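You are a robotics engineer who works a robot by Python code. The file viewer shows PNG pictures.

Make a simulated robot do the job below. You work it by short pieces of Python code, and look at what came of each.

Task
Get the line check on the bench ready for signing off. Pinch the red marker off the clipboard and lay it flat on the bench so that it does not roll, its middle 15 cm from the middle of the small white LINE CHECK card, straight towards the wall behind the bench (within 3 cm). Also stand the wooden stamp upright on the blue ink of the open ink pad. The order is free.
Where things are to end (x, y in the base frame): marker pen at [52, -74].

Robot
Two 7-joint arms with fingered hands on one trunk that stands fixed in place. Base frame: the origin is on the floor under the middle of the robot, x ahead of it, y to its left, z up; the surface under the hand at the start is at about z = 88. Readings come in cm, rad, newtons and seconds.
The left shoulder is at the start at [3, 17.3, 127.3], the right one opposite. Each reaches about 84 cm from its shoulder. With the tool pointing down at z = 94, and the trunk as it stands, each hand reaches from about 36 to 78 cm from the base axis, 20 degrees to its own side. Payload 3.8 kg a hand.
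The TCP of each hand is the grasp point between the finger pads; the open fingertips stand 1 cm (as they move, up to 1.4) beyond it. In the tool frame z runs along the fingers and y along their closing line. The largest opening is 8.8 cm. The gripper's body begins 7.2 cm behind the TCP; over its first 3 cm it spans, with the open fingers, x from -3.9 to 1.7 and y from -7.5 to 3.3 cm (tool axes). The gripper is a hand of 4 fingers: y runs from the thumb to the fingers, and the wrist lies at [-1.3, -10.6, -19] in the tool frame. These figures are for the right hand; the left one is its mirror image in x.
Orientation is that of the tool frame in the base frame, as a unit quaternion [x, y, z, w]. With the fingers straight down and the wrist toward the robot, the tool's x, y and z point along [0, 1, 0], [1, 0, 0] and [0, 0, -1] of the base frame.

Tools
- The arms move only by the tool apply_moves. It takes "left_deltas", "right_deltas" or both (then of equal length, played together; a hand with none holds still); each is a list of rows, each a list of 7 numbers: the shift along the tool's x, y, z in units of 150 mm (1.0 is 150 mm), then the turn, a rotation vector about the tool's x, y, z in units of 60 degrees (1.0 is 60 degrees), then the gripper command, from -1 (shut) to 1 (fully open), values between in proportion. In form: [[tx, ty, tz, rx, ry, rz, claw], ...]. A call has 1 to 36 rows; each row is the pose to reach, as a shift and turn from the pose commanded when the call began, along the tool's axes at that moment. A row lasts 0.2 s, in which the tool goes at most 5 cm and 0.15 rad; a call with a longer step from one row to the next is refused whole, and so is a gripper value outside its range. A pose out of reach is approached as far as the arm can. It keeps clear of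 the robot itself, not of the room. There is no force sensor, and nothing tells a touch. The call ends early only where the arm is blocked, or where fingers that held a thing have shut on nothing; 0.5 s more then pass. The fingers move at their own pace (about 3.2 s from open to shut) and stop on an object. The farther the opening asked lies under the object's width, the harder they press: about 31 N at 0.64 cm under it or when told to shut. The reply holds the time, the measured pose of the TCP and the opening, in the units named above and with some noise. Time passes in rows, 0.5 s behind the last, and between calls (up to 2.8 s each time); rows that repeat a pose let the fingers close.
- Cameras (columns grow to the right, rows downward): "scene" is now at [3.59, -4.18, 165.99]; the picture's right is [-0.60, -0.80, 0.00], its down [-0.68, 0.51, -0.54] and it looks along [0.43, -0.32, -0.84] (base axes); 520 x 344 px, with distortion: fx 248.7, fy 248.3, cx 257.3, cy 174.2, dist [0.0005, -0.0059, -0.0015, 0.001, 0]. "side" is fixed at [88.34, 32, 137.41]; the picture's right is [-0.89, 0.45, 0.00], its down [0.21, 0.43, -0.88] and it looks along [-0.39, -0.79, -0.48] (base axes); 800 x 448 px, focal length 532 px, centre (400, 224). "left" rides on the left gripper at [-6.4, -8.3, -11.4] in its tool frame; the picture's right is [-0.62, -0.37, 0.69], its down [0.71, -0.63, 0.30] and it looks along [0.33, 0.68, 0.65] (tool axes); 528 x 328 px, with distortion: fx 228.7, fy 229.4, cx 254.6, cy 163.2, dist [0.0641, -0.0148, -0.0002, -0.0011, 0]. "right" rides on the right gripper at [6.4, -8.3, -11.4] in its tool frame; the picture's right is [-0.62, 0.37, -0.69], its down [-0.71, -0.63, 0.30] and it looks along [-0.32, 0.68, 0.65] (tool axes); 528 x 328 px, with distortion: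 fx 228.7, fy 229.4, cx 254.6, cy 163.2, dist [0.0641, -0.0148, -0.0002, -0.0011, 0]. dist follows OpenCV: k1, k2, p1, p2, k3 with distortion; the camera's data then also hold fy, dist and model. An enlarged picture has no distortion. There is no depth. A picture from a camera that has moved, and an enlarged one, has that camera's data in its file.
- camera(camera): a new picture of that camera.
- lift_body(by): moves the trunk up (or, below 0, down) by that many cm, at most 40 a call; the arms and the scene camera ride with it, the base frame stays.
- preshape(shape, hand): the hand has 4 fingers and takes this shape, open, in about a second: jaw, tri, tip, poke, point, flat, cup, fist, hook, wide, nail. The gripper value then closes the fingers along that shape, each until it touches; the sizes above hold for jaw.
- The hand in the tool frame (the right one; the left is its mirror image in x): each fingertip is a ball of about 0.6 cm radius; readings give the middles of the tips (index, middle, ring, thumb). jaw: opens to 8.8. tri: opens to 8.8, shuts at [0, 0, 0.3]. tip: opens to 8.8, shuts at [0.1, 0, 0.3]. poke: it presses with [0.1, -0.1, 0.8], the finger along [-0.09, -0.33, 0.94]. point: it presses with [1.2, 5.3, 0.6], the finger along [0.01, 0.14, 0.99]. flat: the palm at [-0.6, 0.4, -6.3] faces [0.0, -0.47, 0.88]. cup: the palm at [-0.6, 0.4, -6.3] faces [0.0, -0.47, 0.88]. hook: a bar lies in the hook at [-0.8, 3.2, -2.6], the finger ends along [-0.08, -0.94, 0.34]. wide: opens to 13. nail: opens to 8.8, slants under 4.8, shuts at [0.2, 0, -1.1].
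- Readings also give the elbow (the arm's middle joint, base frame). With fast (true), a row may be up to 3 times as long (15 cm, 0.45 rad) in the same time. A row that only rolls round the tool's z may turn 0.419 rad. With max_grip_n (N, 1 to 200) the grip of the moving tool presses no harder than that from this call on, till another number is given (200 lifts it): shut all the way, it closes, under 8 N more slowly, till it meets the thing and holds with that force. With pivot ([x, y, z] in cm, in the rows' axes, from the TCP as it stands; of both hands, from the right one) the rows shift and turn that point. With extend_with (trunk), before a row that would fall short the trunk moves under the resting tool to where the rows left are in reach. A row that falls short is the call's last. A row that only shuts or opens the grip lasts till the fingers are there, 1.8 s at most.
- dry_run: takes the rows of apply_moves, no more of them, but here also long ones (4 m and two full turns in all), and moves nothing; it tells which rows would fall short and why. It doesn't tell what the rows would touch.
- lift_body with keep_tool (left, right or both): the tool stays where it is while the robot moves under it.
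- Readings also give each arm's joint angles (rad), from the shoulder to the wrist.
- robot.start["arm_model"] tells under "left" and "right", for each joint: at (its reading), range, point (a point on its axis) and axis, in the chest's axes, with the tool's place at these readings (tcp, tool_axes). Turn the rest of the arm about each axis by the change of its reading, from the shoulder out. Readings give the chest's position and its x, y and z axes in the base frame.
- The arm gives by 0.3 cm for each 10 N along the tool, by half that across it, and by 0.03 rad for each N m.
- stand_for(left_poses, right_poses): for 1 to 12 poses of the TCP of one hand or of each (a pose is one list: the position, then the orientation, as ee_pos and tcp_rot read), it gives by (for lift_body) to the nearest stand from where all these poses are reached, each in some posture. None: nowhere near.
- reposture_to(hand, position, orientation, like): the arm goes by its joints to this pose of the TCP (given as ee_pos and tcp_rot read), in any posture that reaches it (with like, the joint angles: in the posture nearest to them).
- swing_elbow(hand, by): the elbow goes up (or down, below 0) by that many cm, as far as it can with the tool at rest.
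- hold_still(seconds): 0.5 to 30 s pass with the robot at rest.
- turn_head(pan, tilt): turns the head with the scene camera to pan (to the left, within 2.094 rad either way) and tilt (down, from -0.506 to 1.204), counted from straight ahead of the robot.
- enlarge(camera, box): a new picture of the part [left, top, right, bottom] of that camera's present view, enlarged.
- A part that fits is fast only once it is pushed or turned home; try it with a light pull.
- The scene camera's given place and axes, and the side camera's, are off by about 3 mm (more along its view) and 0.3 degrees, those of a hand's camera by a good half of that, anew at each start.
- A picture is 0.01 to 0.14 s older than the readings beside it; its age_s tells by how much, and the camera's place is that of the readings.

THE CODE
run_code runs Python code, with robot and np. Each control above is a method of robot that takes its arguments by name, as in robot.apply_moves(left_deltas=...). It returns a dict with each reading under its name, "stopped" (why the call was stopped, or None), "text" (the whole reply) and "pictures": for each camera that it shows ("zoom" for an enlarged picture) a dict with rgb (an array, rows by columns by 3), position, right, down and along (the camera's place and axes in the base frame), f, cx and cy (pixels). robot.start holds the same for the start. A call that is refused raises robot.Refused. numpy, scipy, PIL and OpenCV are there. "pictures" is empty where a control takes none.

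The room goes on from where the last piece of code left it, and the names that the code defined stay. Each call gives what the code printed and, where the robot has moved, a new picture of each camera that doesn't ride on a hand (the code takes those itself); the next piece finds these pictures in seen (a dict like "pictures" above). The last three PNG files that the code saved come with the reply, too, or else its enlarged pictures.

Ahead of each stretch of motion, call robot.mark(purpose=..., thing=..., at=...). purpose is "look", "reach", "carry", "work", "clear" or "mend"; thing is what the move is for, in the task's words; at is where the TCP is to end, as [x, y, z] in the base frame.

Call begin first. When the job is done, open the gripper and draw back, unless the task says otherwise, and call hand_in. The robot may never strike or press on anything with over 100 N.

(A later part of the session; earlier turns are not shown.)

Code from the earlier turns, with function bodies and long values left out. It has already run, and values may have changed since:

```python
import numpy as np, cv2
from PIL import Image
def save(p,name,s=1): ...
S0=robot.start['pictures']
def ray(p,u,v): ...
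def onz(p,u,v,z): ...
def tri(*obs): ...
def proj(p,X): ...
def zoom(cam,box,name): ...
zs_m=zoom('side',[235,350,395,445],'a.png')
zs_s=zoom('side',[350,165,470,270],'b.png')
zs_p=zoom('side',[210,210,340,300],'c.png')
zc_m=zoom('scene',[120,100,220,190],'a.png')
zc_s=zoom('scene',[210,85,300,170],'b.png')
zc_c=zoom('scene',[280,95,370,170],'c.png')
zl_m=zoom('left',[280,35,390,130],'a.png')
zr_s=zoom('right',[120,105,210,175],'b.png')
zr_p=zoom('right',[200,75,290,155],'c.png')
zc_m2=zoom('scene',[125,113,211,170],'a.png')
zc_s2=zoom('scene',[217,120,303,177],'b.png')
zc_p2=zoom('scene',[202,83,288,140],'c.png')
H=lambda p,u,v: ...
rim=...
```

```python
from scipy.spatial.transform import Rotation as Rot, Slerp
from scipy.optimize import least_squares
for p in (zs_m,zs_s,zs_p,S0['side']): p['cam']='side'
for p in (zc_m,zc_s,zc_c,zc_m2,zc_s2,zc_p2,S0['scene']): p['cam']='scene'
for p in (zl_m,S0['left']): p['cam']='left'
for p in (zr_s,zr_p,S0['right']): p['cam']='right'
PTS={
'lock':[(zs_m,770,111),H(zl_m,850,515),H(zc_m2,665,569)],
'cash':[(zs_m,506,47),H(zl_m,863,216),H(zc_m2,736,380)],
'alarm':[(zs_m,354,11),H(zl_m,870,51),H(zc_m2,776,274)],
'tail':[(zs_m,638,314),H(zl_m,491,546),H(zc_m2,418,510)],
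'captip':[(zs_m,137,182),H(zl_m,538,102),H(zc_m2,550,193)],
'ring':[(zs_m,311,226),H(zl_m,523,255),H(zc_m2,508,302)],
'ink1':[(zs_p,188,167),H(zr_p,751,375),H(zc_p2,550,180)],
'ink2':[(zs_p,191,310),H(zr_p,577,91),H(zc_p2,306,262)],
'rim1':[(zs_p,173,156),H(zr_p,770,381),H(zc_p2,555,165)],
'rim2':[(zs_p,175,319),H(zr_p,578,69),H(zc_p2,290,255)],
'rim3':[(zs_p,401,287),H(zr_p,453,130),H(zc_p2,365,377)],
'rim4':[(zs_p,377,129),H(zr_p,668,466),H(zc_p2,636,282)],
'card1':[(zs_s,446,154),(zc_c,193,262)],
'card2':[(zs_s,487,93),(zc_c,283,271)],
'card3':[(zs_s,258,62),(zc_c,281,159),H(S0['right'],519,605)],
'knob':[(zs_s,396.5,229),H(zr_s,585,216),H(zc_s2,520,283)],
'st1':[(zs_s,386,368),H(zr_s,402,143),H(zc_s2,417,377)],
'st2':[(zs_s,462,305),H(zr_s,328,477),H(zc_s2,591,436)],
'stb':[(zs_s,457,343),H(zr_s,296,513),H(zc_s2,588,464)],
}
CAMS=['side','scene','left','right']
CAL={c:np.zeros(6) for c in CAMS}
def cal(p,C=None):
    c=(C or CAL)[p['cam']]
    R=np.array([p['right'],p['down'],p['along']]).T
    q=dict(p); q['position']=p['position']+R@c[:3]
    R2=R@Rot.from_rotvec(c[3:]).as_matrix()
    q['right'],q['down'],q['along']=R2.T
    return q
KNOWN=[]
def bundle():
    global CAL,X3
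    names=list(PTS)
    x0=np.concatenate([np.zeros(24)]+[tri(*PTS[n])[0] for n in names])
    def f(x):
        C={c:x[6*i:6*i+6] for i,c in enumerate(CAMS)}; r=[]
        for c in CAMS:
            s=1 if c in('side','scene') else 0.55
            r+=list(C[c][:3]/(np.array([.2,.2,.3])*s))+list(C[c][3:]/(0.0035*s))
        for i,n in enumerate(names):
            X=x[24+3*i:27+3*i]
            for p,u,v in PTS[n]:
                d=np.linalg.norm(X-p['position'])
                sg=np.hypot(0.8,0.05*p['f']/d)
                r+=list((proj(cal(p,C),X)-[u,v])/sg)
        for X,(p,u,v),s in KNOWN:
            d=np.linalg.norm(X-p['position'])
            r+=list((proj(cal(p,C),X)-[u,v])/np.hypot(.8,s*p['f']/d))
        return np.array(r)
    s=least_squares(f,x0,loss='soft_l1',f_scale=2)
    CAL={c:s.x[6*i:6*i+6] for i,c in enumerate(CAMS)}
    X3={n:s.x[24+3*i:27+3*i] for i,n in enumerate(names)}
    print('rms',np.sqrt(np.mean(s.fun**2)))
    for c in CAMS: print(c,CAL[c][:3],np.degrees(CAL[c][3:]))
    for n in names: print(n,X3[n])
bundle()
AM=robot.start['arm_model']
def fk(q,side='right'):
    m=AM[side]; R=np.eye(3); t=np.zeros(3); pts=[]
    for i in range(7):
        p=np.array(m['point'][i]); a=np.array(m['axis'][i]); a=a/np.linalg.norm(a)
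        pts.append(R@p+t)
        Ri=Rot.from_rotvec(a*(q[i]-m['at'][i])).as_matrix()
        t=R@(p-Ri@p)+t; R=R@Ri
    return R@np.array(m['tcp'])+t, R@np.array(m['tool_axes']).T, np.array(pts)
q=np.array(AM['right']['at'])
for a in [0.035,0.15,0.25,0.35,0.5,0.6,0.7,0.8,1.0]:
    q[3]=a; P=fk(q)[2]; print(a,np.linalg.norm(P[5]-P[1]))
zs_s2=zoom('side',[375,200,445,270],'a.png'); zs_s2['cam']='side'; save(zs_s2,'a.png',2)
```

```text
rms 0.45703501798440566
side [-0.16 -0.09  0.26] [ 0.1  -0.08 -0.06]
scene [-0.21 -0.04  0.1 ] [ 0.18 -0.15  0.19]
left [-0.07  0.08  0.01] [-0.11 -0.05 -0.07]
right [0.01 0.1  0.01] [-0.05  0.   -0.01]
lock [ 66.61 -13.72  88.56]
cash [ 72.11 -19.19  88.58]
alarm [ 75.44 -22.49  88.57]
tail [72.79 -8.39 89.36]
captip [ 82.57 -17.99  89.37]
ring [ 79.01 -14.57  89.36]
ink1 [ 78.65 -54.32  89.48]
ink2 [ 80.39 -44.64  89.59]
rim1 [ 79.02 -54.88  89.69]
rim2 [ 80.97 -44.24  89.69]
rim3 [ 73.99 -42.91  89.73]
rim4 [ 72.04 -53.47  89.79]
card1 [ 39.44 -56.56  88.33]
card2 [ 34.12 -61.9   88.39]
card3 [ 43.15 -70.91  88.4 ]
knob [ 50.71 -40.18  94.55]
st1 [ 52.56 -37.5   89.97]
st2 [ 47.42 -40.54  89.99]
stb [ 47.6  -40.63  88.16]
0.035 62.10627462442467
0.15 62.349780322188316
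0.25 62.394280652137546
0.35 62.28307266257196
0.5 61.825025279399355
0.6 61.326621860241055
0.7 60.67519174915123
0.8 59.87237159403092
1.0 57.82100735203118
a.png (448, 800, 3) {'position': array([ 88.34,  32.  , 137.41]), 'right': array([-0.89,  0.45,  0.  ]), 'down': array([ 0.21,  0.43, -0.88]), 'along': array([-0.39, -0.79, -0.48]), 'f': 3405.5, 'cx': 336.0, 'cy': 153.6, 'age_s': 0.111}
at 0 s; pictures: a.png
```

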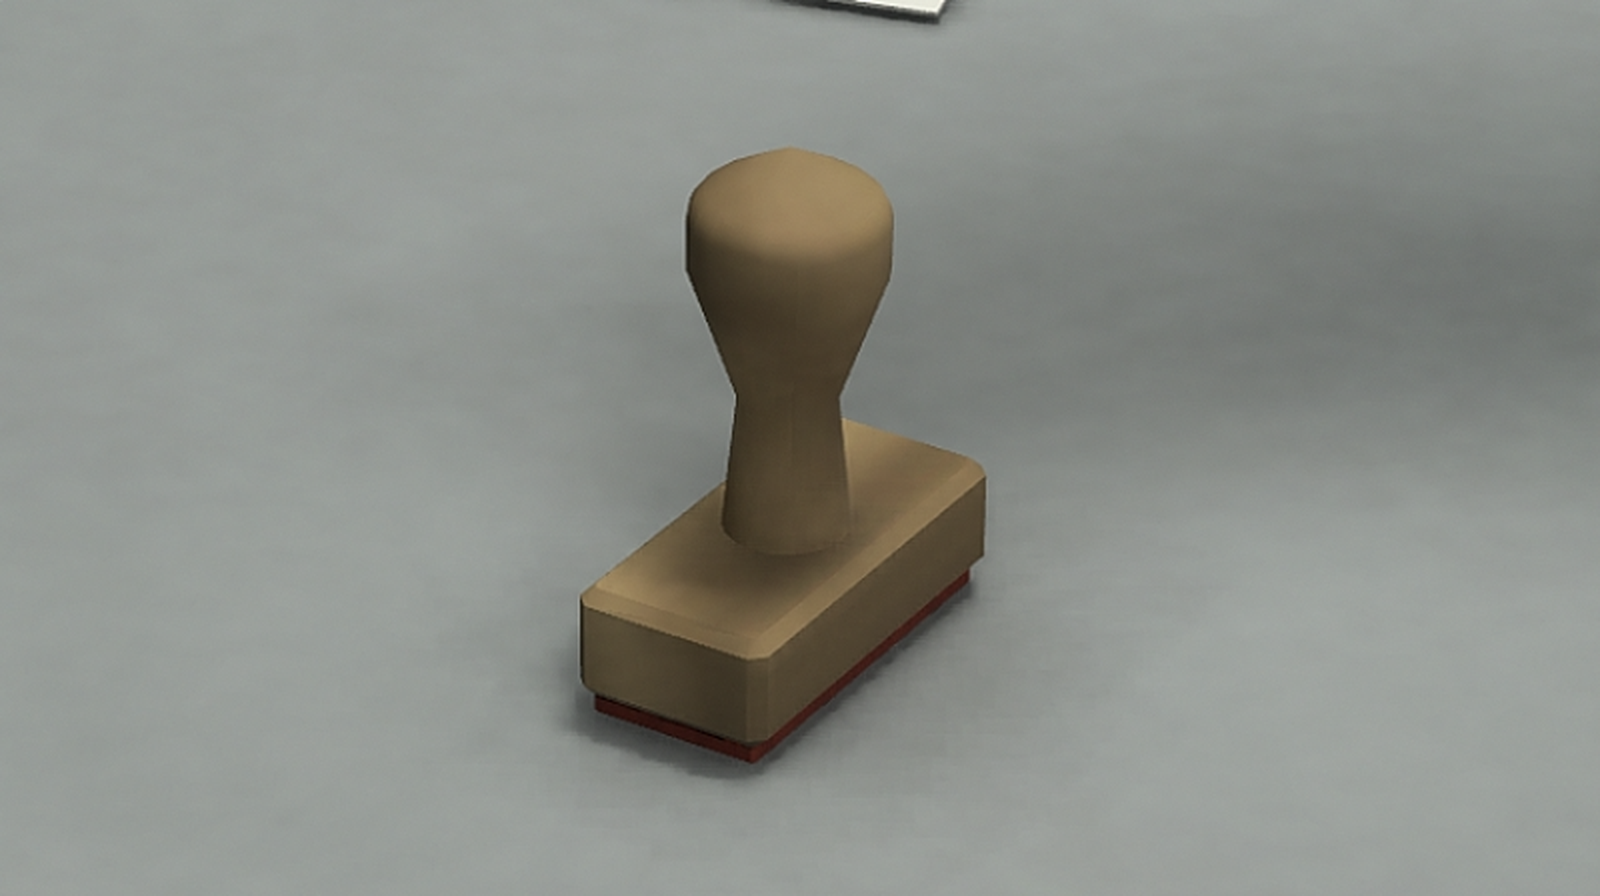

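```python
def onplane(p,u,v,X0,n):
    o,d=ray(p,u,v); return o+d*((np.array(X0)-o)@n)/(d@n)
p=cal(zs_s2); K=X3['knob']; n=K-p['position']; n[2]=0; n/=np.linalg.norm(n)
for (a,b,v) in [(790,790,148),(688,894,212),(686,892,272),(736,840,396),(722,851,525)]:
    A=onplane(p,a/2,v/2,K,n);B=onplane(p,b/2,v/2,K,n); print((A+B)/2,'dia',np.linalg.norm(A-B).round(2))
B=[onz(p,u/2,v/2,88.15) for u,v in [(596,709),(753,763),(969,581)]]
print(B,(B[0]+B[2])/2,np.degrees(np.arctan2(*(B[1]-B[2])[1::-1])),np.linalg.norm(B[1]-B[2]),np.linalg.norm(B[1]-B[0]))
p=cal(zl_m)
for a,b in [((478,380),(544,388)),((497,180),(553,186))]:
    print('dia',np.linalg.norm(onz(p,a[0]/2,a[1]/2,89.36)-onz(p,b[0]/2,b[1]/2,89.36)))
def Rz(a): return Rot.from_euler('z',a,degrees=True).as_matrix()
R0=np.array([[0,1,0],[1,0,0],[0,0,-1.]]).T
def ori(psi,th,ph):
    # psi heading of tool y; th fingers tilt toward +y; ph>0: fingers tilt to the left of y (index up)
    return Rz(psi)@Rot.from_euler('x',ph,degrees=True).as_matrix()@Rot.from_euler('y',-th,degrees=True).as_matrix()@R0
W=np.array([-1.3,-10.6,-19])
def quat(R): return Rot.from_matrix(R).as_quat()
PAD=np.mean([X3['rim%d'%i] for i in (1,2,3,4)],0); MK=(X3['tail']+X3['captip'])/2
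print(PAD,MK)
def wd(P,R,zc): 
    w=np.array(P)+R@W; return np.linalg.norm(w-[2.97,-17.35,zc]),w
for th,ph in [(0,55),(0,65),(10,45),(15,40),(15,50),(20,30),(20,40),(30,0),(35,0),(40,0),(30,20)]:
    best=min((wd([PAD[0],PAD[1],96],ori(ps,th,ph),108)[0],ps) for ps in range(-120,30,5))
    print(th,ph,best,wd([PAD[0],PAD[1],96],ori(best[1],th,ph),108)[1])
for th,ph in [(0,-30),(0,-35),(5,-30),(8,-28),(10,-25),(10,-30)]:
    print(th,ph,wd(MK,ori(45.5,th,ph),108),wd([51.9,-74.3,89],ori(-8,th,ph),108))
# shelf front edge
nw=np.array([1,-1,0])/2**.5
def line2d(p,u,v):
    o,d=ray(cal(p),u,v); return np.array([o@nw,o[2]]),np.array([d@nw,d[2]])
o1,d1=line2d(S0['side'],150,34);o2,d2=line2d(S0['scene'],300,10)
t=np.linalg.solve(np.array([d1,-d2]).T,o2-o1); print('shelf edge (towards wall, z)',o1+t[0]*d1,'pad',PAD@nw)
print('jug handle',tri((cal(S0['side']),403/2,478/2),(cal(S0['scene']),614/3,250/3),(cal(S0['right']),556/2,35/2)))
```

```text
[ 50.75 -40.19  95.93] dia 0.0
[ 50.73 -40.18  94.96] dia 2.77
[ 50.74 -40.19  94.05] dia 2.78
[ 50.74 -40.19  92.13] dia 1.42
[ 50.74 -40.19  90.1 ] dia 1.78
[array([ 53.83, -39.87,  88.15]), array([ 52.54, -37.68,  88.15]), array([ 47.61, -40.6 ,  88.15])] [ 50.72 -40.24  88.15] 30.68453675561411 5.729841437055124 2.5444498169413583
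dia 2.1050103450224524
dia 1.948222771932932
[ 76.5  -48.88  89.72] [ 77.68 -13.19  89.37]
0 55 (np.float64(60.595529045693496), -80) [ 58.6  -41.27 105.83]
0 65 (np.float64(59.56457545969525), -80) [ 57.16 -41.52 102.85]
10 45 (np.float64(61.21208472869292), -65) [ 59.05 -41.86 107.01]
15 40 (np.float64(61.2719659735045), -60) [ 59.38 -41.27 107.12]
15 50 (np.float64(60.257989269186595), -65) [ 58.51 -40.55 105.04]
20 30 (np.float64(61.602532899935746), -50) [ 59.61 -41.56 107.67]
20 40 (np.float64(60.70619560151168), -55) [ 58.76 -41.21 106.06]
30 0 (np.float64(61.30672996213143), -25) [ 59.03 -42.16 107.15]
35 0 (np.float64(60.45236198705444), -25) [ 58.21 -41.78 105.48]
40 0 (np.float64(59.7998972182685), -25) [ 57.53 -41.46 103.74]
30 20 (np.float64(60.704189893828506), -40) [ 58.96 -40.73 106.04]
0 -30 (np.float64(61.37794176937654), array([ 64.28, -14.88, 106.47])) (np.float64(61.62624084414232), array([ 42.57, -64.53, 106.1 ]))
0 -35 (np.float64(60.4143864373687), array([ 63.24, -13.86, 105.68])) (np.float64(60.690366331891845), array([ 42.77, -63.09, 105.31]))
5 -30 (np.float64(60.586996629719884), array([ 63.5 , -16.38, 105.61])) (np.float64(60.809492101583444), array([ 40.9 , -64.8 , 105.24]))
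8 -28 (np.float64(60.574984764566636), array([ 63.48, -17.66, 105.29])) (np.float64(60.77209516271994), array([ 39.86, -65.55, 104.92]))
10 -25 (np.float64(60.91921398065691), array([ 63.81, -18.82, 105.21])) (np.float64(61.092066054826866), array([ 39.12, -66.49, 104.84]))
10 -30 (np.float64(59.96606508462597), array([ 62.84, -17.87, 104.63])) (np.float64(60.1629589201972), array([ 39.31, -65.15, 104.26]))
shelf edge (towards wall, z) [ 97.39 125.46] pad 88.65808514139493
jug handle (array([ 84.58, -37.54, 101.33]), [0.68, 0.32, 0.62])
at 0 s; pictures: none, as the robot has not moved
```

```python
KN=np.array([50.73,-40.2,94.4])
Rs0=ori(-98,20,43); Rs1=ori(-49,20,43)
Rm0=ori(45.5,6,-30); Rm1=ori(-6,6,-30)
cardc=(X3['card1']+X3['card3'])/2; TG=cardc+15*nw; print(cardc,TG)
poses=[(KN,Rs0),([PAD[0],PAD[1],95.8],Rs1),([PAD[0],PAD[1],100],Rs1),(MK,Rm0),(MK+[0,0,8],Rm0),([52,-74.2,89],Rm1)]
for P,R in poses: print(wd(P,R,110.2),'cam',np.array(P)+R@[6.4,-8.3,-11.4],'z',R[:,2],'y',R[:,1])
r=robot.stand_for(right_poses=[list(map(float,P))+list(map(float,quat(R))) for P,R in poses]); print(r['text'])
lo,hi=np.array(AM['right']['range']).T
def ik(P,R,zc,q0):
    def f(q):
        t,Rq,pts=fk(q)
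        return np.r_[(t+[0,0,zc]-P),30*Rot.from_matrix(Rq@R.T).as_rotvec(),0.3*(q-q0)]
    s=least_squares(f,np.clip(q0,lo+1e-3,hi-1e-3),bounds=(lo,hi)); return s.x,np.linalg.norm(s.fun[:6])
q=np.array(robot.start['right_joint angles']); P0=np.array(robot.start['right_ee_pos'])
for zc in np.linspace(127.2,110.2,8): q,e=ik(P0,R0,zc,q)
print(q,e)
cur=(P0,R0)
for P,R in poses:
    sl=Slerp([0,1],Rot.from_matrix([cur[1],R]))
    for s in np.linspace(0,1,15): q,e=ik(cur[0]*(1-s)+np.array(P)*s,sl(s).as_matrix(),110.2,q)
    print(q,round(e,2),fk(q)[2][3]+[0,0,110.2]); cur=(np.array(P),R)
```

```text
[ 41.3  -63.74  88.37] [ 51.9  -74.34  88.37]
(np.float64(40.31562024673417), array([ 42.47, -22.42, 103.92])) cam [ 51.68 -28.52 104.52] z [ 0.59 -0.43 -0.69] y [-0.36 -0.9   0.25]
(np.float64(60.79765744967106), array([ 57.67, -43.44, 105.32])) cam [ 68.31 -40.5  105.92] z [ 0.71  0.16 -0.69] y [ 0.44 -0.86  0.25]
(np.float64(60.605281930239855), array([ 57.67, -43.44, 109.52])) cam [ 68.31 -40.5  110.12] z [ 0.71  0.16 -0.69] y [ 0.44 -0.86  0.25]
(np.float64(60.58253621209596), array([ 63.36, -16.68, 105.42])) cam [ 63.37 -12.37  95.24] z [ 0.43 -0.27 -0.86] y [0.66 0.75 0.09]
(np.float64(60.479803471582734), array([ 63.36, -16.68, 113.42])) cam [ 63.37 -12.37 103.24] z [ 0.43 -0.27 -0.86] y [0.66 0.75 0.09]
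(np.float64(60.91141303304191), array([ 40.35, -65.16, 105.05])) cam [ 43.73 -62.49  94.87] z [ 0.05 -0.51 -0.86] y [ 0.99 -0.05  0.09]
by: None
[ 0.77  0.02  0.05  1.82  0.34  0.63 -1.05] 0.0012244230705522035
[-0.75  1.58 -1.45  1.97  2.86 -0.11 -0.48] 0.0 [ 28.87   1.26 116.2 ]
[ 0.13  1.42 -1.35  0.68  2.12  0.33 -0.33] 0.01 [ 34.26 -25.77 111.41]
[ 0.09  1.36 -1.37  0.7   1.97  0.36 -0.2 ] 0.0 [ 34.17 -25.4  113.85]
[-0.3   1.78 -1.92  0.71  2.32  0.87 -1.64] 0.0 [ 34.31  -9.51 107.35]
[-0.35  1.67 -1.98  0.73  2.23  0.98 -1.55] 0.0 [ 34.37  -9.3  111.39]
[ 0.59  1.48 -1.91  0.66  2.34  0.87 -1.63] 0.01 [ 27.7  -38.05 107.  ]
at 0 s; pictures: scene, side
```

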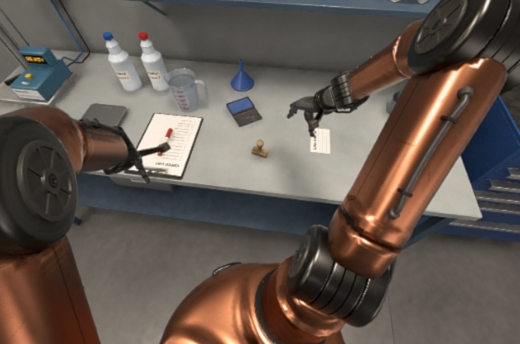

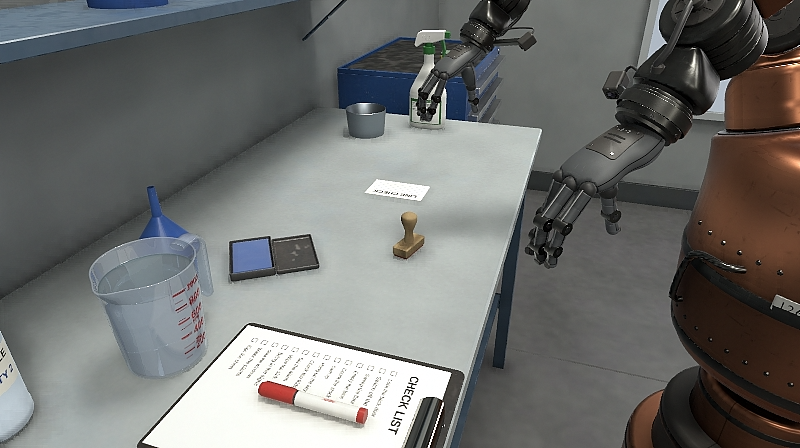

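```python
def sf(ps):
    r=robot.stand_for(right_poses=[list(map(float,P))+list(map(float,quat(R))) for P,R in ps]); return r['text']
import time
t0=time.time()
for P,R in poses: print(np.array(P),sf([(P,R)]),round(time.time()-t0,1))
for a in [(-49,30,43),(-23,40,0),(-23,50,0),(-80,0,70)]:
    P=[PAD[0],PAD[1],95.8];R=ori(*a); print(a,wd(P,R,108)[0].round(1),sf([(P,R)]))
for a in [(45.5,10,-35),(45.5,10,-40),(35,15,-30)]:
    P=MK;R=ori(*a); print(a,wd(P,R,108)[0].round(1),sf([(P,R)]))
```

```text
[ 50.73 -40.2   94.4 ] by: 0.0 0.1
[ 76.5  -48.88  95.8 ] by: None 0.2
[ 76.5  -48.88 100.  ] by: None 0.3
[ 77.68 -13.19  89.37] by: None 0.4
[ 77.68 -13.19  97.37] by: None 0.5
[ 52.  -74.2  89. ] by: None 0.6
(-49, 30, 43) 59.7 by: None
(-23, 40, 0) 59.9 by: None
(-23, 50, 0) 59.2 by: -20.0
(-80, 0, 70) 59.3 by: -20.0
(45.5, 10, -35) 59.1 by: -20.0
(45.5, 10, -40) 58.3 by: -20.0
(35, 15, -30) 58.6 by: -20.0
at 0 s; pictures: scene, side
```

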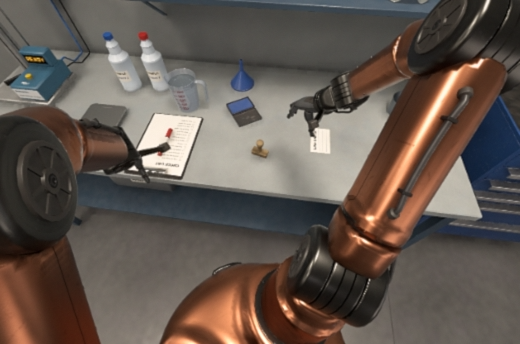

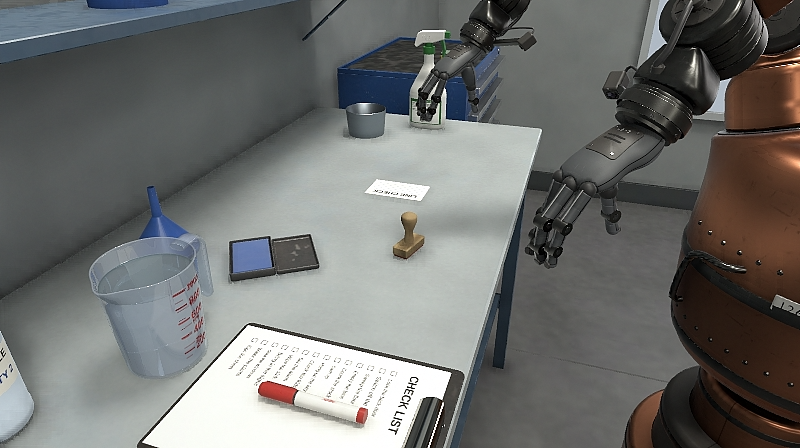

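```python
CUR=[np.array(robot.start['right_ee_pos']),Rot.from_quat(robot.start['right_tcp_rot']).as_matrix()]
def rows_of(ps,cur=None):
    Pc,Rc=cur or CUR
    return [[*map(float,Rc.T@(np.array(P)-Pc)/15),*map(float,Rot.from_matrix(Rc.T@R).as_rotvec()/np.radians(60)),float(g)] for P,R,g in ps]
def dry(ps,dz=0,show=True):
    r=robot.dry_run(right_deltas=rows_of([(np.array(P)+[0,0,dz],R,1) for P,R,*_ in ps]))
    if show: print(r['text'])
    return r
for P,R in poses:
    print('>>',np.array(P),wd(P,R,108.2)[0].round(1)); r=dry([(P,R)],19)
print(r.keys())
print('>> stretch'); 
ps=[(np.array([PAD[0],PAD[1],95.8])+k*0.5*np.array([.92,-.39,0]),ori(-23,35,0)) for k in range(-4,6)]
print([wd(P,R,108.2)[0].round(1) for P,R in ps]); dry(ps,19);
```

```text
>> [ 50.73 -40.2   94.4 ] 40.1
every row is in reach
right fingertips at the last pose, as now bent (base frame): [[49.4, -44.7, 115.0], [48.4, -44.7, 114.0], [47.2, -44.4, 113.3], [52.6, -35.7, 112.2]]
>> [ 76.5  -48.88  95.8 ] 60.7
every row is in reach
right fingertips at the last pose, as now bent (base frame): [[79.1, -52.8, 116.5], [78.4, -53.5, 115.5], [77.4, -54.2, 114.7], [74.4, -44.5, 113.7]]
>> [ 76.5  -48.88 100.  ] 60.6
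every row is in reach
right fingertips at the last pose, as now bent (base frame): [[79.1, -52.7, 120.7], [78.4, -53.5, 119.7], [77.4, -54.2, 118.9], [74.3, -44.5, 117.9]]
>> [ 77.68 -13.19  89.37] 60.5
every row is in reach
right fingertips at the last pose, as now bent (base frame): [[80.7, -9.2, 108.6], [81.6, -10.0, 109.2], [82.4, -10.8, 110.1], [74.4, -16.9, 108.0]]
>> [ 77.68 -13.19  97.37] 60.6
every row is in reach
right fingertips at the last pose, as now bent (base frame): [[80.7, -9.2, 116.6], [81.6, -10.0, 117.2], [82.4, -10.8, 118.1], [74.4, -16.9, 116.0]]
>> [ 52.  -74.2  89. ] 60.8
every row is in reach
right fingertips at the last pose, as now bent (base frame): [[56.9, -74.1, 108.2], [56.9, -75.3, 108.9], [56.8, -76.4, 109.8], [47.0, -73.9, 107.7]]
dict_keys(['stopped', 'text', 'every row is in reach', 'right fingertips at the last pose, as now bent (base frame)', 'pictures'])
>> stretch
[np.float64(58.5), np.float64(59.0), np.float64(59.5), np.float64(60.0), np.float64(60.5), np.float64(61.0), np.float64(61.5), np.float64(62.0), np.float64(62.5), np.float64(63.0)]
right hand would fall short: row 10 (row 10: the arm is stretched; short by 0.6 cm and 0.0 rad; no clear posture reaches the last pose from here; with extend_with the robot looks for a place from which the rows are in reach)
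right fingertips at the last pose, as now bent (base frame): [[82.8, -50.9, 117.7], [82.4, -52.3, 117.7], [81.7, -53.5, 117.9], [75.1, -48.2, 112.1]]
at 0 s; pictures: scene, side
```

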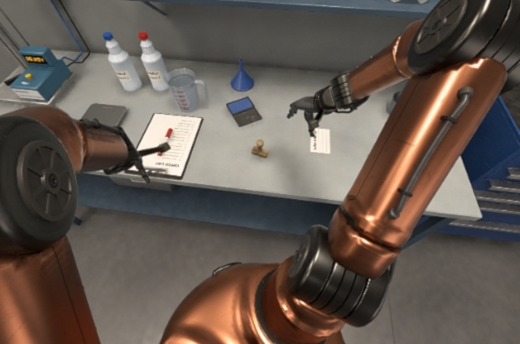

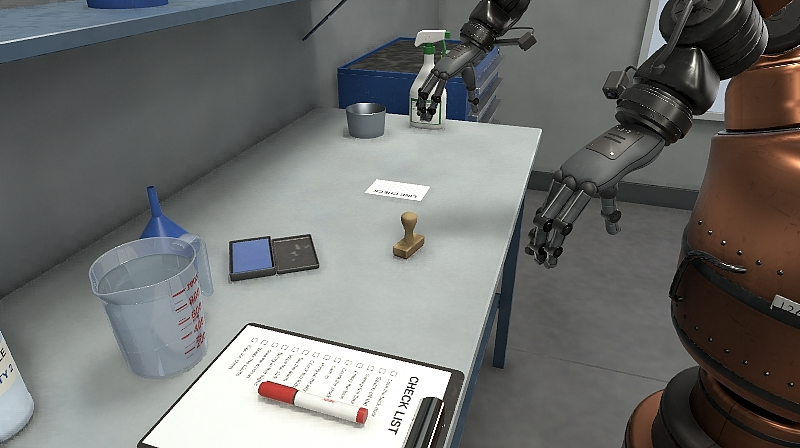

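```python
up=lambda h:np.array([0,0,h])
PS=np.array([PAD[0],PAD[1],95.8]); PT=np.array([52,-74.2,89.])
seq=[(CUR[0],CUR[1]),(KN-7*Rs0[:,2],Rs0),(KN,Rs0),(KN+up(5),Rs0),(PS+up(4),Rs1),(PS,Rs1),(PS-7*Rs1[:,2],Rs1),(MK+up(10),Rm0),(MK,Rm0),(MK+up(10),Rm0),(np.array([62,-42,102]),ori(20,6,-30)),(PT+up(6),Rm1),(PT,Rm1),(PT-12*Rm1[:,2],Rm1)]
dry(seq,19)
def ik_sw(P,R,zc,sw,q0):
    S=np.array([2.97,-17.32,0]); w=np.array(P)+R@W-[0,0,zc]; a=(w-S)/np.linalg.norm(w-S)
    u=np.array([0,0,1.])-a*a[2];u/=np.linalg.norm(u); rt=np.cross(a,u)
    d=np.cos(np.radians(sw))*u+np.sin(np.radians(sw))*rt
    def f(q):
        t,Rq,pts=fk(q); e=pts[3]-S; e-=a*(e@a); e/=np.linalg.norm(e)
        return np.r_[(t+[0,0,zc]-P),30*Rot.from_matrix(Rq@R.T).as_rotvec(),5*(e-d),0.05*(q-q0)]
    s=least_squares(f,np.clip(q0,lo+1e-3,hi-1e-3),bounds=(lo,hi)); return s.x,np.linalg.norm(s.fun[:6])
for sw in (20,50,80):
    q=np.array(robot.start['right_joint angles']); cur=seq[0]; print('swivel',sw)
    for i,(P,R) in enumerate(seq):
        sl=Slerp([0,1],Rot.from_matrix([cur[1],R]))
        for s in np.linspace(0,1,8): q,e=ik_sw(cur[0]*(1-s)+np.array(P)*s,sl(s).as_matrix(),108.2,sw,q)
        if i in (0,2,5,8,12): print(i,q,round(e,2),fk(q)[2][3]+[0,0,108.2])
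        cur=(np.array(P),R)
```

```text
every row is in reach
right fingertips at the last pose, as now bent (base frame): [[56.3, -68.0, 118.6], [56.3, -69.3, 119.2], [56.1, -70.3, 120.2], [46.4, -67.9, 118.0]]
swivel 20
0 [-0.86 -0.04 -1.54  1.78  0.21  0.68 -0.93] 0.0 [  4.88 -31.37 137.4 ]
2 [ 0.16  0.69  0.    1.98  1.23 -1.32  0.3 ] 0.0 [ 25.97 -28.52 128.17]
5 [ 0.45  1.14  0.04  0.69  1.42 -0.12 -0.92] 0.0 [ 30.71 -33.3  113.46]
8 [ 0.01  1.27  0.    0.73  0.01  0.31 -1.17] 0.0 [ 34.8  -19.62 113.99]
12 [ 0.94  1.02  0.15  0.68  0.05  0.34 -1.23] 0.0 [ 20.76 -43.99 113.14]
swivel 50
0 [ 2.09  0.43  1.77  1.78 -0.58  0.76 -0.3 ] 0.0 [ -0.36 -39.51 131.66]
2 [ 0.94  1.06  1.08  1.97 -2.4   1.95  3.  ] 0.65 [ 22.57 -42.47 114.16]
5 [ 0.62  1.19  0.61  0.69 -1.97  0.3   1.98] 0.0 [ 29.3  -36.   111.32]
8 [ 0.18  1.32  0.54  0.73 -0.94  0.4  -0.68] 0.0 [ 34.73 -22.89 111.7 ]
12 [ 1.11  1.1   0.73  0.68 -0.86  0.41 -0.77] 0.0 [ 18.35 -45.73 111.06]
swivel 80
0 [ 1.9   0.8   1.96  1.78 -1.12  1.08  0.05] 0.0 [ -1.07 -46.12 122.59]
2 [ 0.99  1.14  1.15  1.98 -2.49  2.01  2.95] 0.15 [ 22.19 -43.24 111.55]
5 [ 0.74  1.32  1.14  0.69 -2.23  0.46  1.73] 0.0 [ 28.48 -37.34 107.94]
8 [ 0.31  1.44  1.06  0.73 -1.55  0.58 -0.55] 0.0 [ 34.58 -24.58 108.09]
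12 [ 1.21  1.24  1.27  0.68 -1.48  0.58 -0.63] 0.0 [ 17.04 -46.54 107.78]
at 0 s; pictures: scene, side
```

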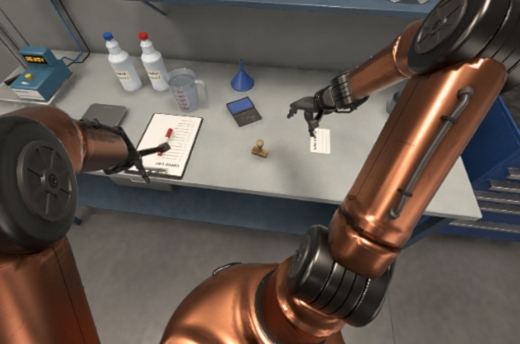

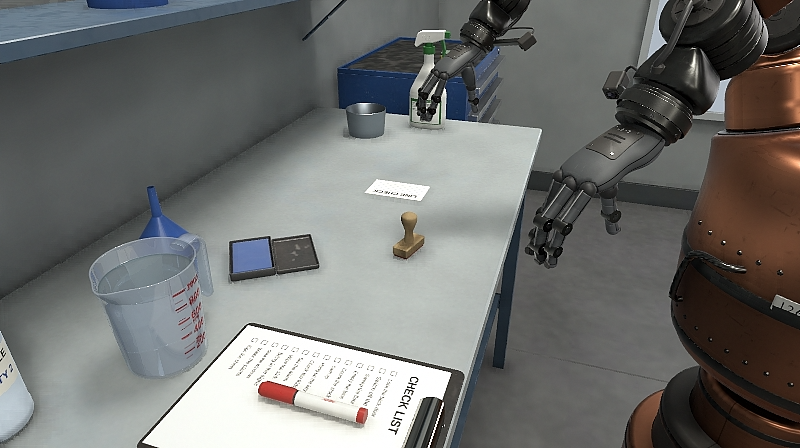

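```python
from scipy.interpolate import PchipInterpolator, CubicSpline
def G(w): return float(np.clip(w/8.8*2-1,-1,1))
def bez(pts,s):
    pts=[np.array(p,float) for p in pts]
    while len(pts)>1: pts=[a*(1-s)+b*s for a,b in zip(pts,pts[1:])]
    return pts[0]
def path(ctrl,Ra,Rb,ga,gb,vmax=3.5,wmax=0.13,rs=(0,1),gs=(0,1),nmin=2):
    sl=Slerp([0,1],Rot.from_matrix([Ra,Rb]))
    ss=np.linspace(0,1,400); PP=np.array([bez(ctrl,s) for s in ss])
    L=np.r_[0,np.cumsum(np.linalg.norm(np.diff(PP,axis=0),axis=1))]+ss*1e-6; u=L/L[-1]
    fr=np.clip((u-rs[0])/(rs[1]-rs[0]),0,1); fr=0.5*fr+0.5*(3*fr**2-2*fr**3)
    ang=Rot.from_matrix(Ra.T@Rb).magnitude()
    T=np.r_[0,np.cumsum(np.maximum(np.diff(L)/vmax,np.diff(fr)*ang/wmax))]
    n=max(nmin,int(np.ceil(T[-1]))+2)
    w=np.minimum(1,np.minimum(np.arange(1,n+1),np.arange(n,0,-1))/3); c=np.cumsum(w)/w.sum()
    out=[]
    for x in c:
        s=np.interp(x*T[-1],T,ss); uu=np.interp(s,ss,u)
        out.append((bez(ctrl,s),sl(float(np.clip(np.interp(s,ss,fr),0,1))).as_matrix(),ga+(gb-ga)*np.clip((uu-gs[0])/(gs[1]-gs[0]),0,1)))
    return out
LAST=None
def state(r):
    global LAST; LAST=r
    P=np.array(r['right_ee_pos']);R=Rot.from_quat(r['right_tcp_rot']).as_matrix()
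    print('t',r['t'],'stopped',r['stopped'],'pos',P,'err',P-CUR[0],np.degrees(Rot.from_matrix(R@CUR[1].T).as_rotvec()),'w',r['right_grip_width'])
    print('q',r['right_joint angles'],'elbow',r['right_elbow'],'chest',r['chest position'],'left',r['left_ee_pos'])
    T=np.array(r['right_fingertips']); print('tips tool',T.tolist()); print('tips base',(P+T@R.T).round(2).tolist())
    return P,R
def go(ps,**k):
    r=robot.apply_moves(right_deltas=rows_of(ps),**k)
    CUR[0],CUR[1]=np.array(ps[-1][0],float),ps[-1][1]
    state(r)
    if r['stopped']: print(r['text'])
    return r
Rs0=ori(-93,20,43); Rs1=ori(-46,20,43)
print(wd(PS,Rs1,109.2))
pre=KN-6*Rs0[:,2]
seq=[(CUR[0]-up(9),CUR[1]),(CUR[0],CUR[1]),(pre,Rs0),(KN,Rs0),(KN+up(5),Rs0),(PS+up(4),Rs1),(PS,Rs1),(PS-7*Rs1[:,2],Rs1),(MK+up(10),Rm0),(MK,Rm0),(MK+up(10),Rm0),(np.array([62,-42,102]),ori(20,6,-30)),(PT+up(6),Rm1),(PT,Rm1),(PT-12*Rm1[:,2],Rm1)]
dry(seq,18)
print(pre,len(path([CUR[0],KN-12*Rs0[:,2],pre],CUR[1],Rs0,1,0)))
```

```text
(np.float64(60.92800580173364), array([ 57.41, -44.44, 105.32]))
every row is in reach
right fingertips at the last pose, as now bent (base frame): [[56.3, -68.0, 117.6], [56.3, -69.3, 118.2], [56.1, -70.3, 119.2], [46.4, -67.9, 117.0]]
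[ 47.   -37.95  98.52] 17
at 0 s; pictures: scene, side
```

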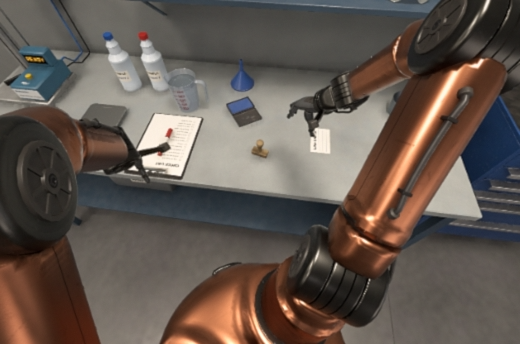

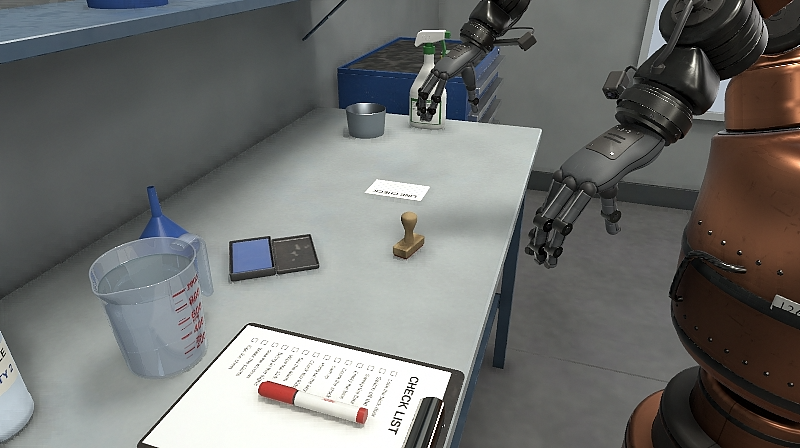

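```python
robot.mark(purpose='reach',thing='wooden stamp',at=KN.tolist())
r=robot.lift_body(by=-18,keep_tool='right'); state(r)
r=robot.preshape(shape='tri',hand='right'); state(r)
print(r['text'])
```

```text
t 3.1 stopped None pos [ 38.82 -46.71 109.86] err [0.04 0.01 0.2 ] [0. 0. 0.] w 8.78
q [0.754, 0.003, 0.035, 1.796, 0.312, 0.665, -1.016] elbow [5.75, -30.91, 138.91] chest [-0.02, -0.06, 109.2] left [52.49, -1.18, 93.24]
tips tool [[0.52, 4.86, 0.26], [-0.92, 4.93, 0.36], [-2.33, 4.91, -0.01], [0.03, -4.98, 0.12]]
tips base [[43.68, -46.19, 109.59], [43.75, -47.63, 109.49], [43.73, -49.04, 109.86], [33.84, -46.68, 109.75]]
t 4.0 stopped None pos [ 38.84 -46.69 109.82] err [0.06 0.03 0.16] [0. 0. 0.] w 8.64
q [0.754, 0.005, 0.035, 1.798, 0.314, 0.663, -1.018] elbow [5.75, -30.91, 138.91] chest [-0.02, -0.06, 109.22] left [52.51, -1.17, 93.21]
tips tool [[0.76, 4.95, 0.17], [-0.81, 5.05, 0.33], [-2.09, -0.56, -4.2], [0.03, -4.98, 0.12]]
tips base [[43.79, -45.93, 109.64], [43.89, -47.5, 109.48], [38.29, -48.79, 114.02], [33.86, -46.66, 109.71]]
t: 4.0
left_ee_pos: [52.51, -1.17, 93.21]
left_tcp_rot: [0.707, 0.707, 0.0, 0.0]
left_grip_width: 8.77
left_shape: jaw
left_fingertips: [[-0.55, 4.85, 0.16], [0.9, 4.95, 0.29], [2.24, 4.93, 0.01], [0.01, -5.02, 0.13]]
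left_joint angles: [-0.846, 0.852, -0.569, 1.864, -1.173, 0.175, 1.557]
left_elbow: [21.81, 6.67, 133.37]
right_ee_pos: [38.84, -46.69, 109.82]
right_tcp_rot: [0.707, 0.707, 0.0, -0.001]
right_grip_width: 8.64
right_shape: tri
right_fingertips: [[0.76, 4.95, 0.17], [-0.81, 5.05, 0.33], [-2.09, -0.56, -4.2], [0.03, -4.98, 0.12]]
right_joint angles: [0.754, 0.005, 0.035, 1.798, 0.314, 0.663, -1.018]
right_elbow: [5.75, -30.91, 138.91]
trunk travel left (down, up): [-10.0, 49.0]
chest position: [-0.02, -0.06, 109.22]
chest axes: [[1.0, 0.0, -0.0002], [0.0, 1.0, 0.0001], [0.0002, -0.0001, 1.0]]
head pan, tilt: [-0.644, 1.005]
at 4 s; pictures: scene, side
```

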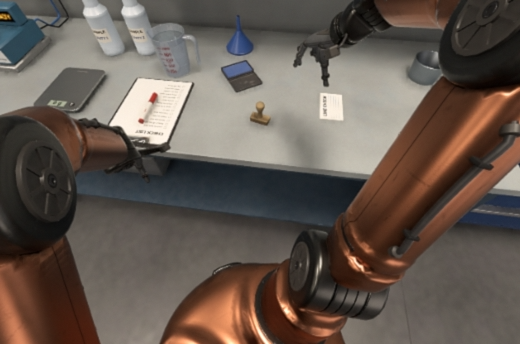

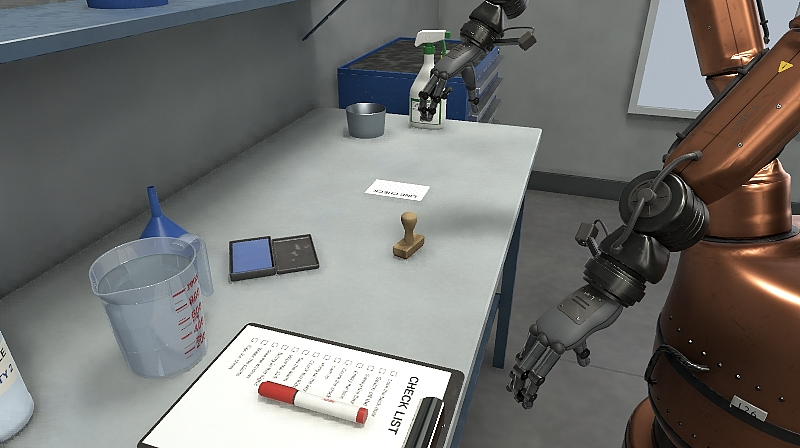

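```python
CUR[0]=np.array([38.83,-46.70,109.83]); CUR[1]=R0.copy()
pre=KN-5*Rs0[:,2]
ps=path([CUR[0],KN-12*Rs0[:,2],pre],CUR[1],Rs0,1,G(5.2),rs=(0,0.95))
r=dry(ps)
if 'every row is in reach' in r['text']:
    robot.mark(purpose='reach',thing='wooden stamp',at=KN.tolist())
    r=go(ps)
    def zoom(cam,box,name,s=2):
        p=robot.enlarge(camera=cam,box=[int(b) for b in box])['pictures']['zoom']; p['cam']=cam; save(p,name,s); return p
    def pic(cam,name=None,s=2):
        p=robot.camera(camera=cam)['pictures'][cam]; p['cam']=cam
        if name: save(p,name,s)
        return p
    def zat(cam,X,half,name,marks=()):
        p0=pic(cam); u,v=proj(cal(p0),X); h=half*p0['f']/((np.array(X)-p0['position'])@p0['along'])
        Hh,Ww=p0['rgb'].shape[:2]; w=h*Ww/Hh
        p=zoom(cam,[max(0,u-w),max(0,v-h),min(Ww,u+w),min(Hh,v+h)],name)
        im=cv2.resize(np.asarray(p['rgb']).astype(np.uint8),None,fx=2,fy=2,interpolation=cv2.INTER_CUBIC)
        for M in marks:
            a=proj(cal(p),M)*2; cv2.drawMarker(im,(int(a[0]),int(a[1])),(0,255,0),cv2.MARKER_CROSS,12,1)
        Image.fromarray(im).save(name); return p
    def tips():
        return np.array(LAST['right_ee_pos'])+np.array(LAST['right_fingertips'])@Rot.from_quat(LAST['right_tcp_rot']).as_matrix().T
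    mk=[[50.74,-40.19,z] for z in (95.93,94.5,90.1)]+list(tips())
    a1=zat('right',KN,6,'a.png',mk); a2=zat('side',KN,8,'b.png',mk)
```

```text
every row is in reach
right fingertips at the last pose, as now bent (base frame): [[46.8, -42.9, 99.4], [45.8, -43.0, 98.4], [43.6, -36.1, 99.1], [49.0, -33.7, 96.5]]
t 8.3 stopped None pos [ 47.52 -38.15  97.69] err [-0.1   0.17 -0.15] [ 0.11 -0.07  0.  ] w 5.24
q [-0.337, 0.63, -0.548, 2.182, 1.258, -1.052, 0.452] elbow [23.66, -20.28, 134.02] chest [-0.02, -0.04, 109.18] left [52.57, -1.08, 93.33]
tips tool [[0.64, 3.28, 0.37], [-0.7, 3.16, 0.27], [-2.15, -0.61, -4.59], [0.03, -3.14, 0.3]]
tips base [[47.29, -41.35, 98.69], [46.29, -41.15, 97.81], [43.26, -35.78, 99.22], [48.62, -35.35, 96.73]]
at 8 s; pictures: scene, side, a.png, b.png
```

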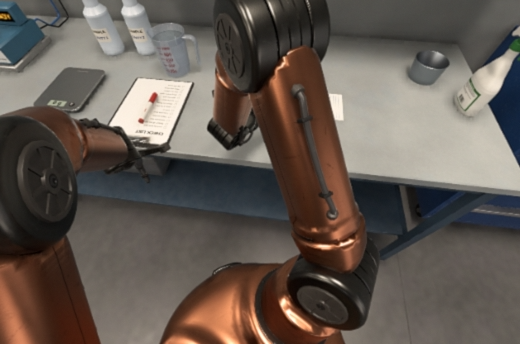

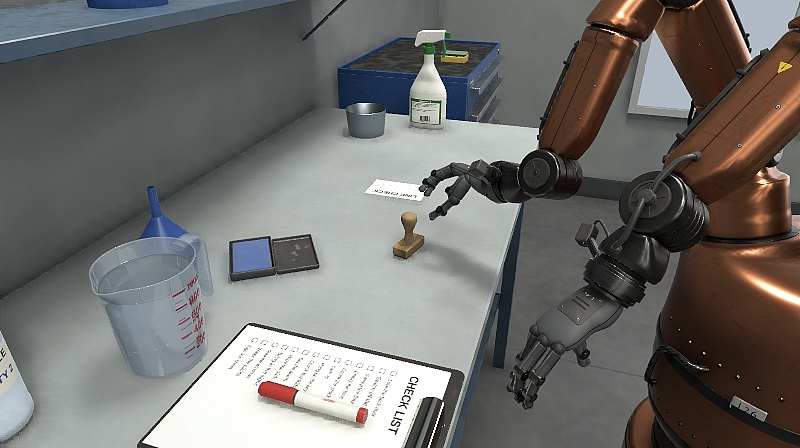

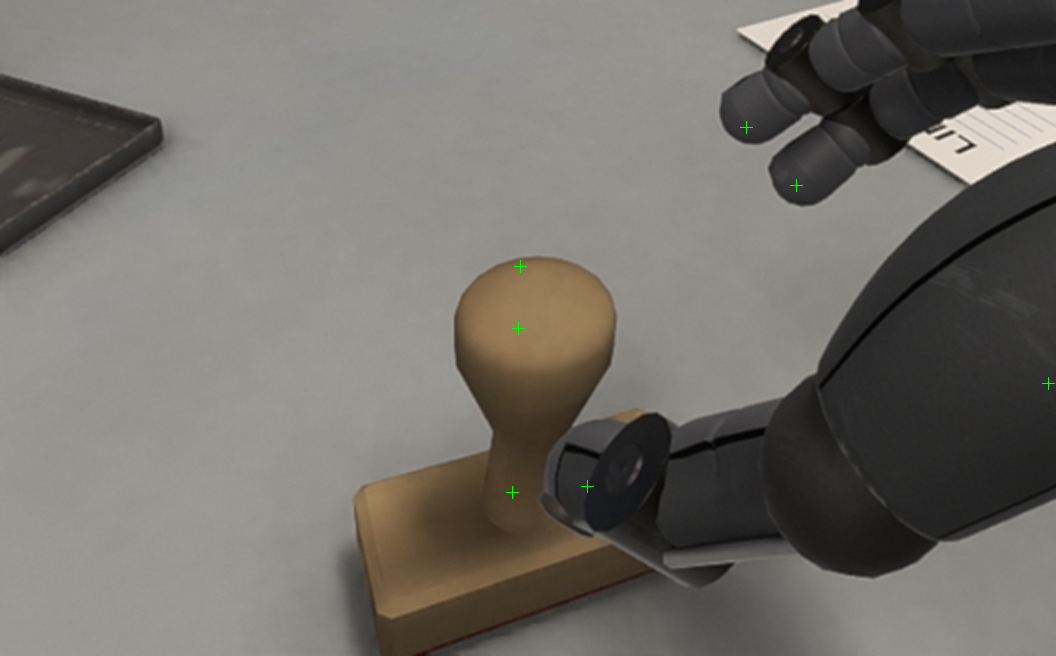

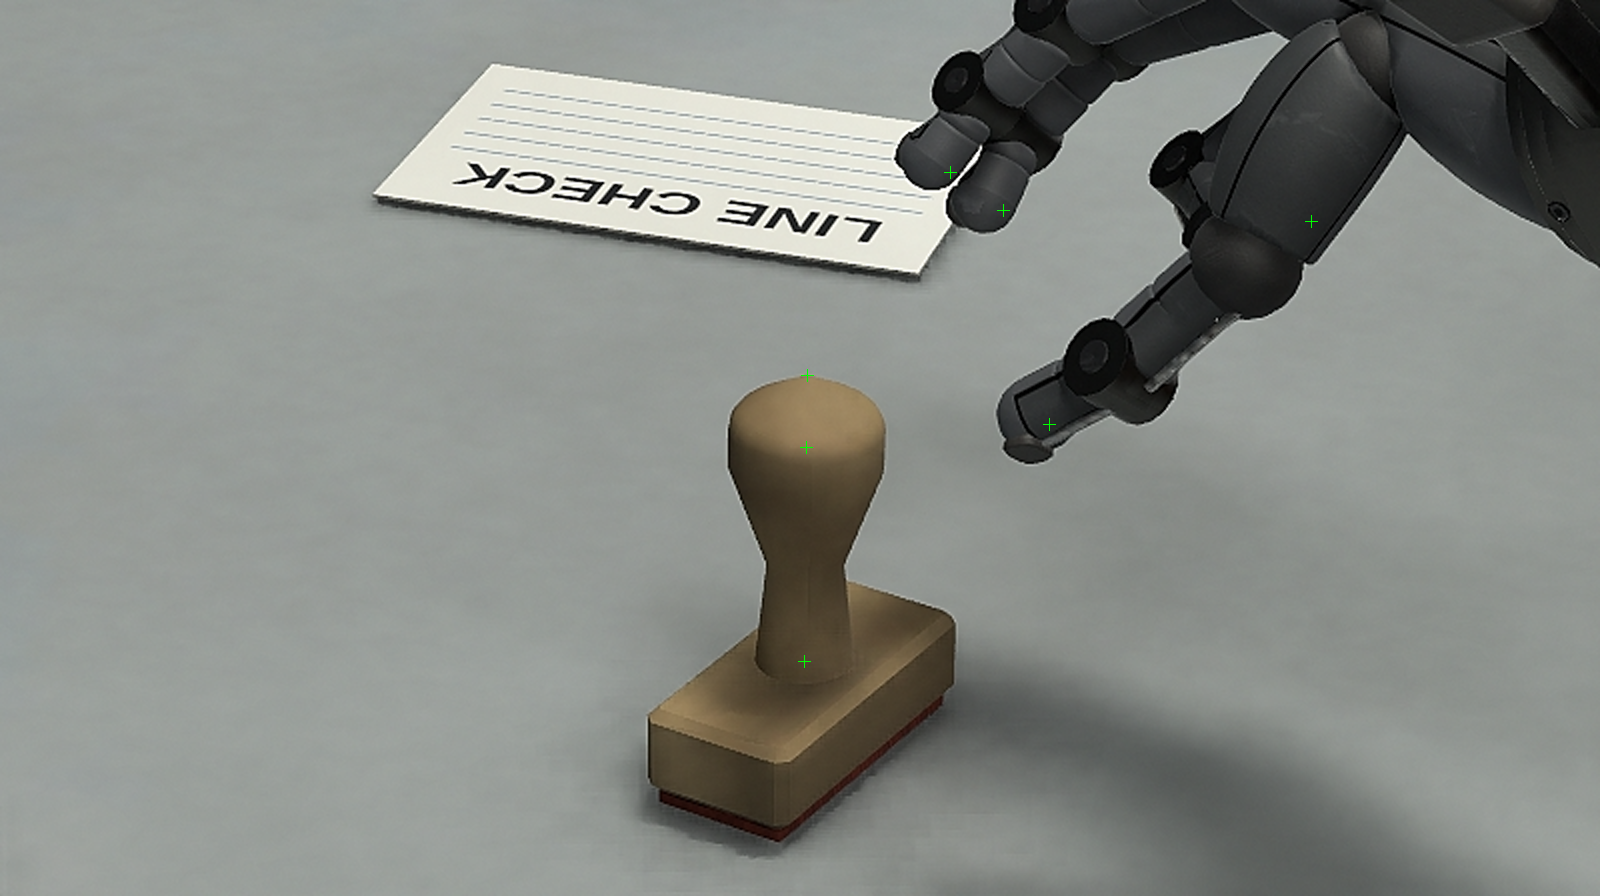

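```python
T=tips()
KNOWN+= [(T[0],H(a2,931,156),.1),(T[1],H(a2,981,199),.1),(T[3],H(a2,1033,413),.1),(T[0],H(a1,750,113),.08),(T[1],H(a1,803,175),.08)]
PTS['knob']+=[H(a1,535,331),H(a2,806,446)]
PTS['card4']=[H(a1,738,32),H(a2,373,194)]
PTS['st1']+=[H(a1,386,612)]
b1=zat('scene',MK,9,'a.png',[X3[k] for k in ('lock','cash','alarm','tail','captip')])
bundle()
```

```text
rms 0.56397889122773
side [-0.06 -0.02  0.34] [ 0.04 -0.01  0.04]
scene [-0.18  0.07 -0.01] [ 0.08 -0.18  0.31]
left [-0.04  0.2   0.02] [-0.17 -0.04 -0.02]
right [-0.07  0.23 -0.12] [-0.03 -0.15  0.03]
lock [ 66.51 -13.6   88.44]
cash [ 71.99 -19.08  88.47]
alarm [ 75.31 -22.38  88.46]
tail [72.7  -8.28 89.26]
captip [ 82.44 -17.88  89.28]
ring [ 78.9  -14.46  89.26]
ink1 [ 78.46 -54.24  89.32]
ink2 [ 80.22 -44.55  89.45]
rim1 [ 78.82 -54.79  89.54]
rim2 [ 80.79 -44.15  89.55]
rim3 [ 73.82 -42.82  89.58]
rim4 [ 71.85 -53.38  89.63]
card1 [ 39.23 -56.45  88.11]
card2 [ 33.9  -61.8   88.15]
card3 [ 42.92 -70.82  88.18]
knob [ 50.57 -40.09  94.36]
st1 [ 52.42 -37.38  89.78]
st2 [ 47.25 -40.45  89.8 ]
stb [ 47.44 -40.54  87.96]
card4 [ 48.23 -65.51  88.13]
at 8 s; pictures: a.png
```

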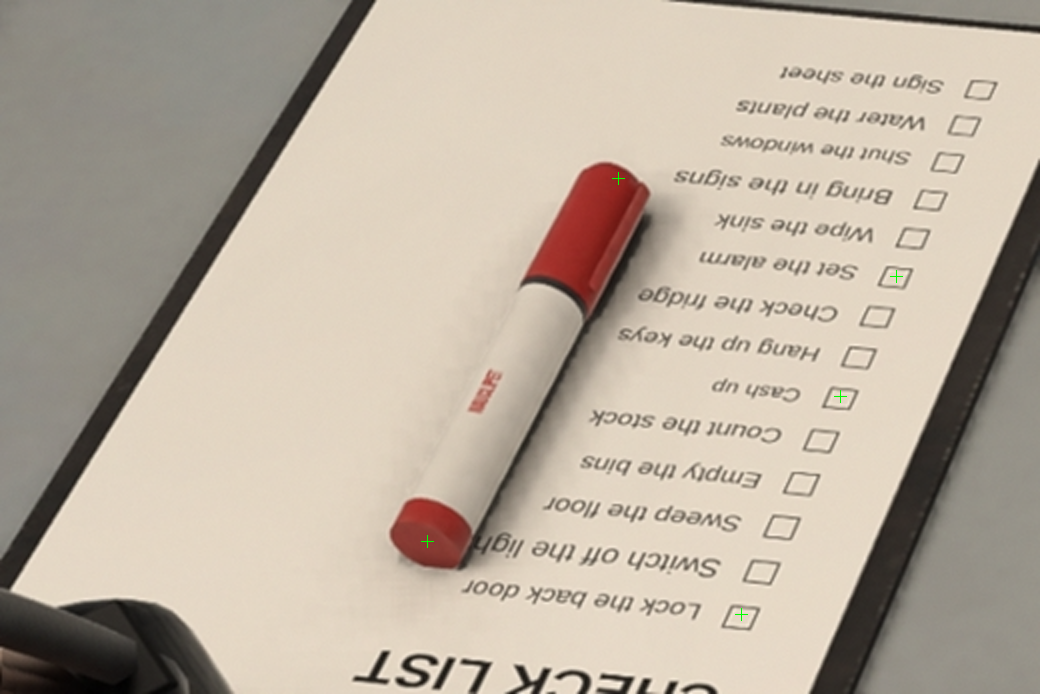

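```python
PTS['lock']+=[H(b1,740,617)];PTS['cash']+=[H(b1,839,398)];PTS['alarm']+=[H(b1,895,278)];PTS['tail']+=[H(b1,426,540)]
CUR[0]=np.array(LAST['right_ee_pos'])
KN=np.array([50.58,-40.1,94.2]); Pg=KN-Rs0@[0,0.03,0.32]
ps=path([CUR[0],Pg],Rs0,Rs0,G(5.2),G(4.2),vmax=1.8,gs=(0.4,1))
robot.mark(purpose='reach',thing='wooden stamp',at=Pg.tolist())
r=go(ps+[(Pg,Rs0,-1)],max_grip_n=10)
mk=[[50.58,-40.1,z] for z in (95.75,94.35,89.9)]+list(tips())
a3=zat('right',KN-up(2),6,'a.png',mk); a4=zat('side',KN-up(2),6,'b.png',mk)
```

```text
t 11.3 stopped None pos [ 50.46 -39.99  94.55] err [ 0.07 -0.04  0.14] [ 0.07 -0.05  0.11] w 1.99
q [-0.251, 0.759, -0.541, 2.047, 1.229, -0.997, 0.48] elbow [27.04, -20.62, 130.59] chest [-0.01, -0.05, 109.18] left [52.58, -1.09, 93.33]
tips tool [[0.76, 1.58, 0.39], [-0.79, 1.63, 0.34], [-2.08, -0.66, -5.12], [-0.07, -1.88, 0.31]]
tips base [[50.81, -41.63, 95.19], [49.64, -41.6, 94.18], [45.94, -37.39, 96.48], [51.13, -38.36, 93.82]]
at 11 s; pictures: scene, side, a.png, b.png
```

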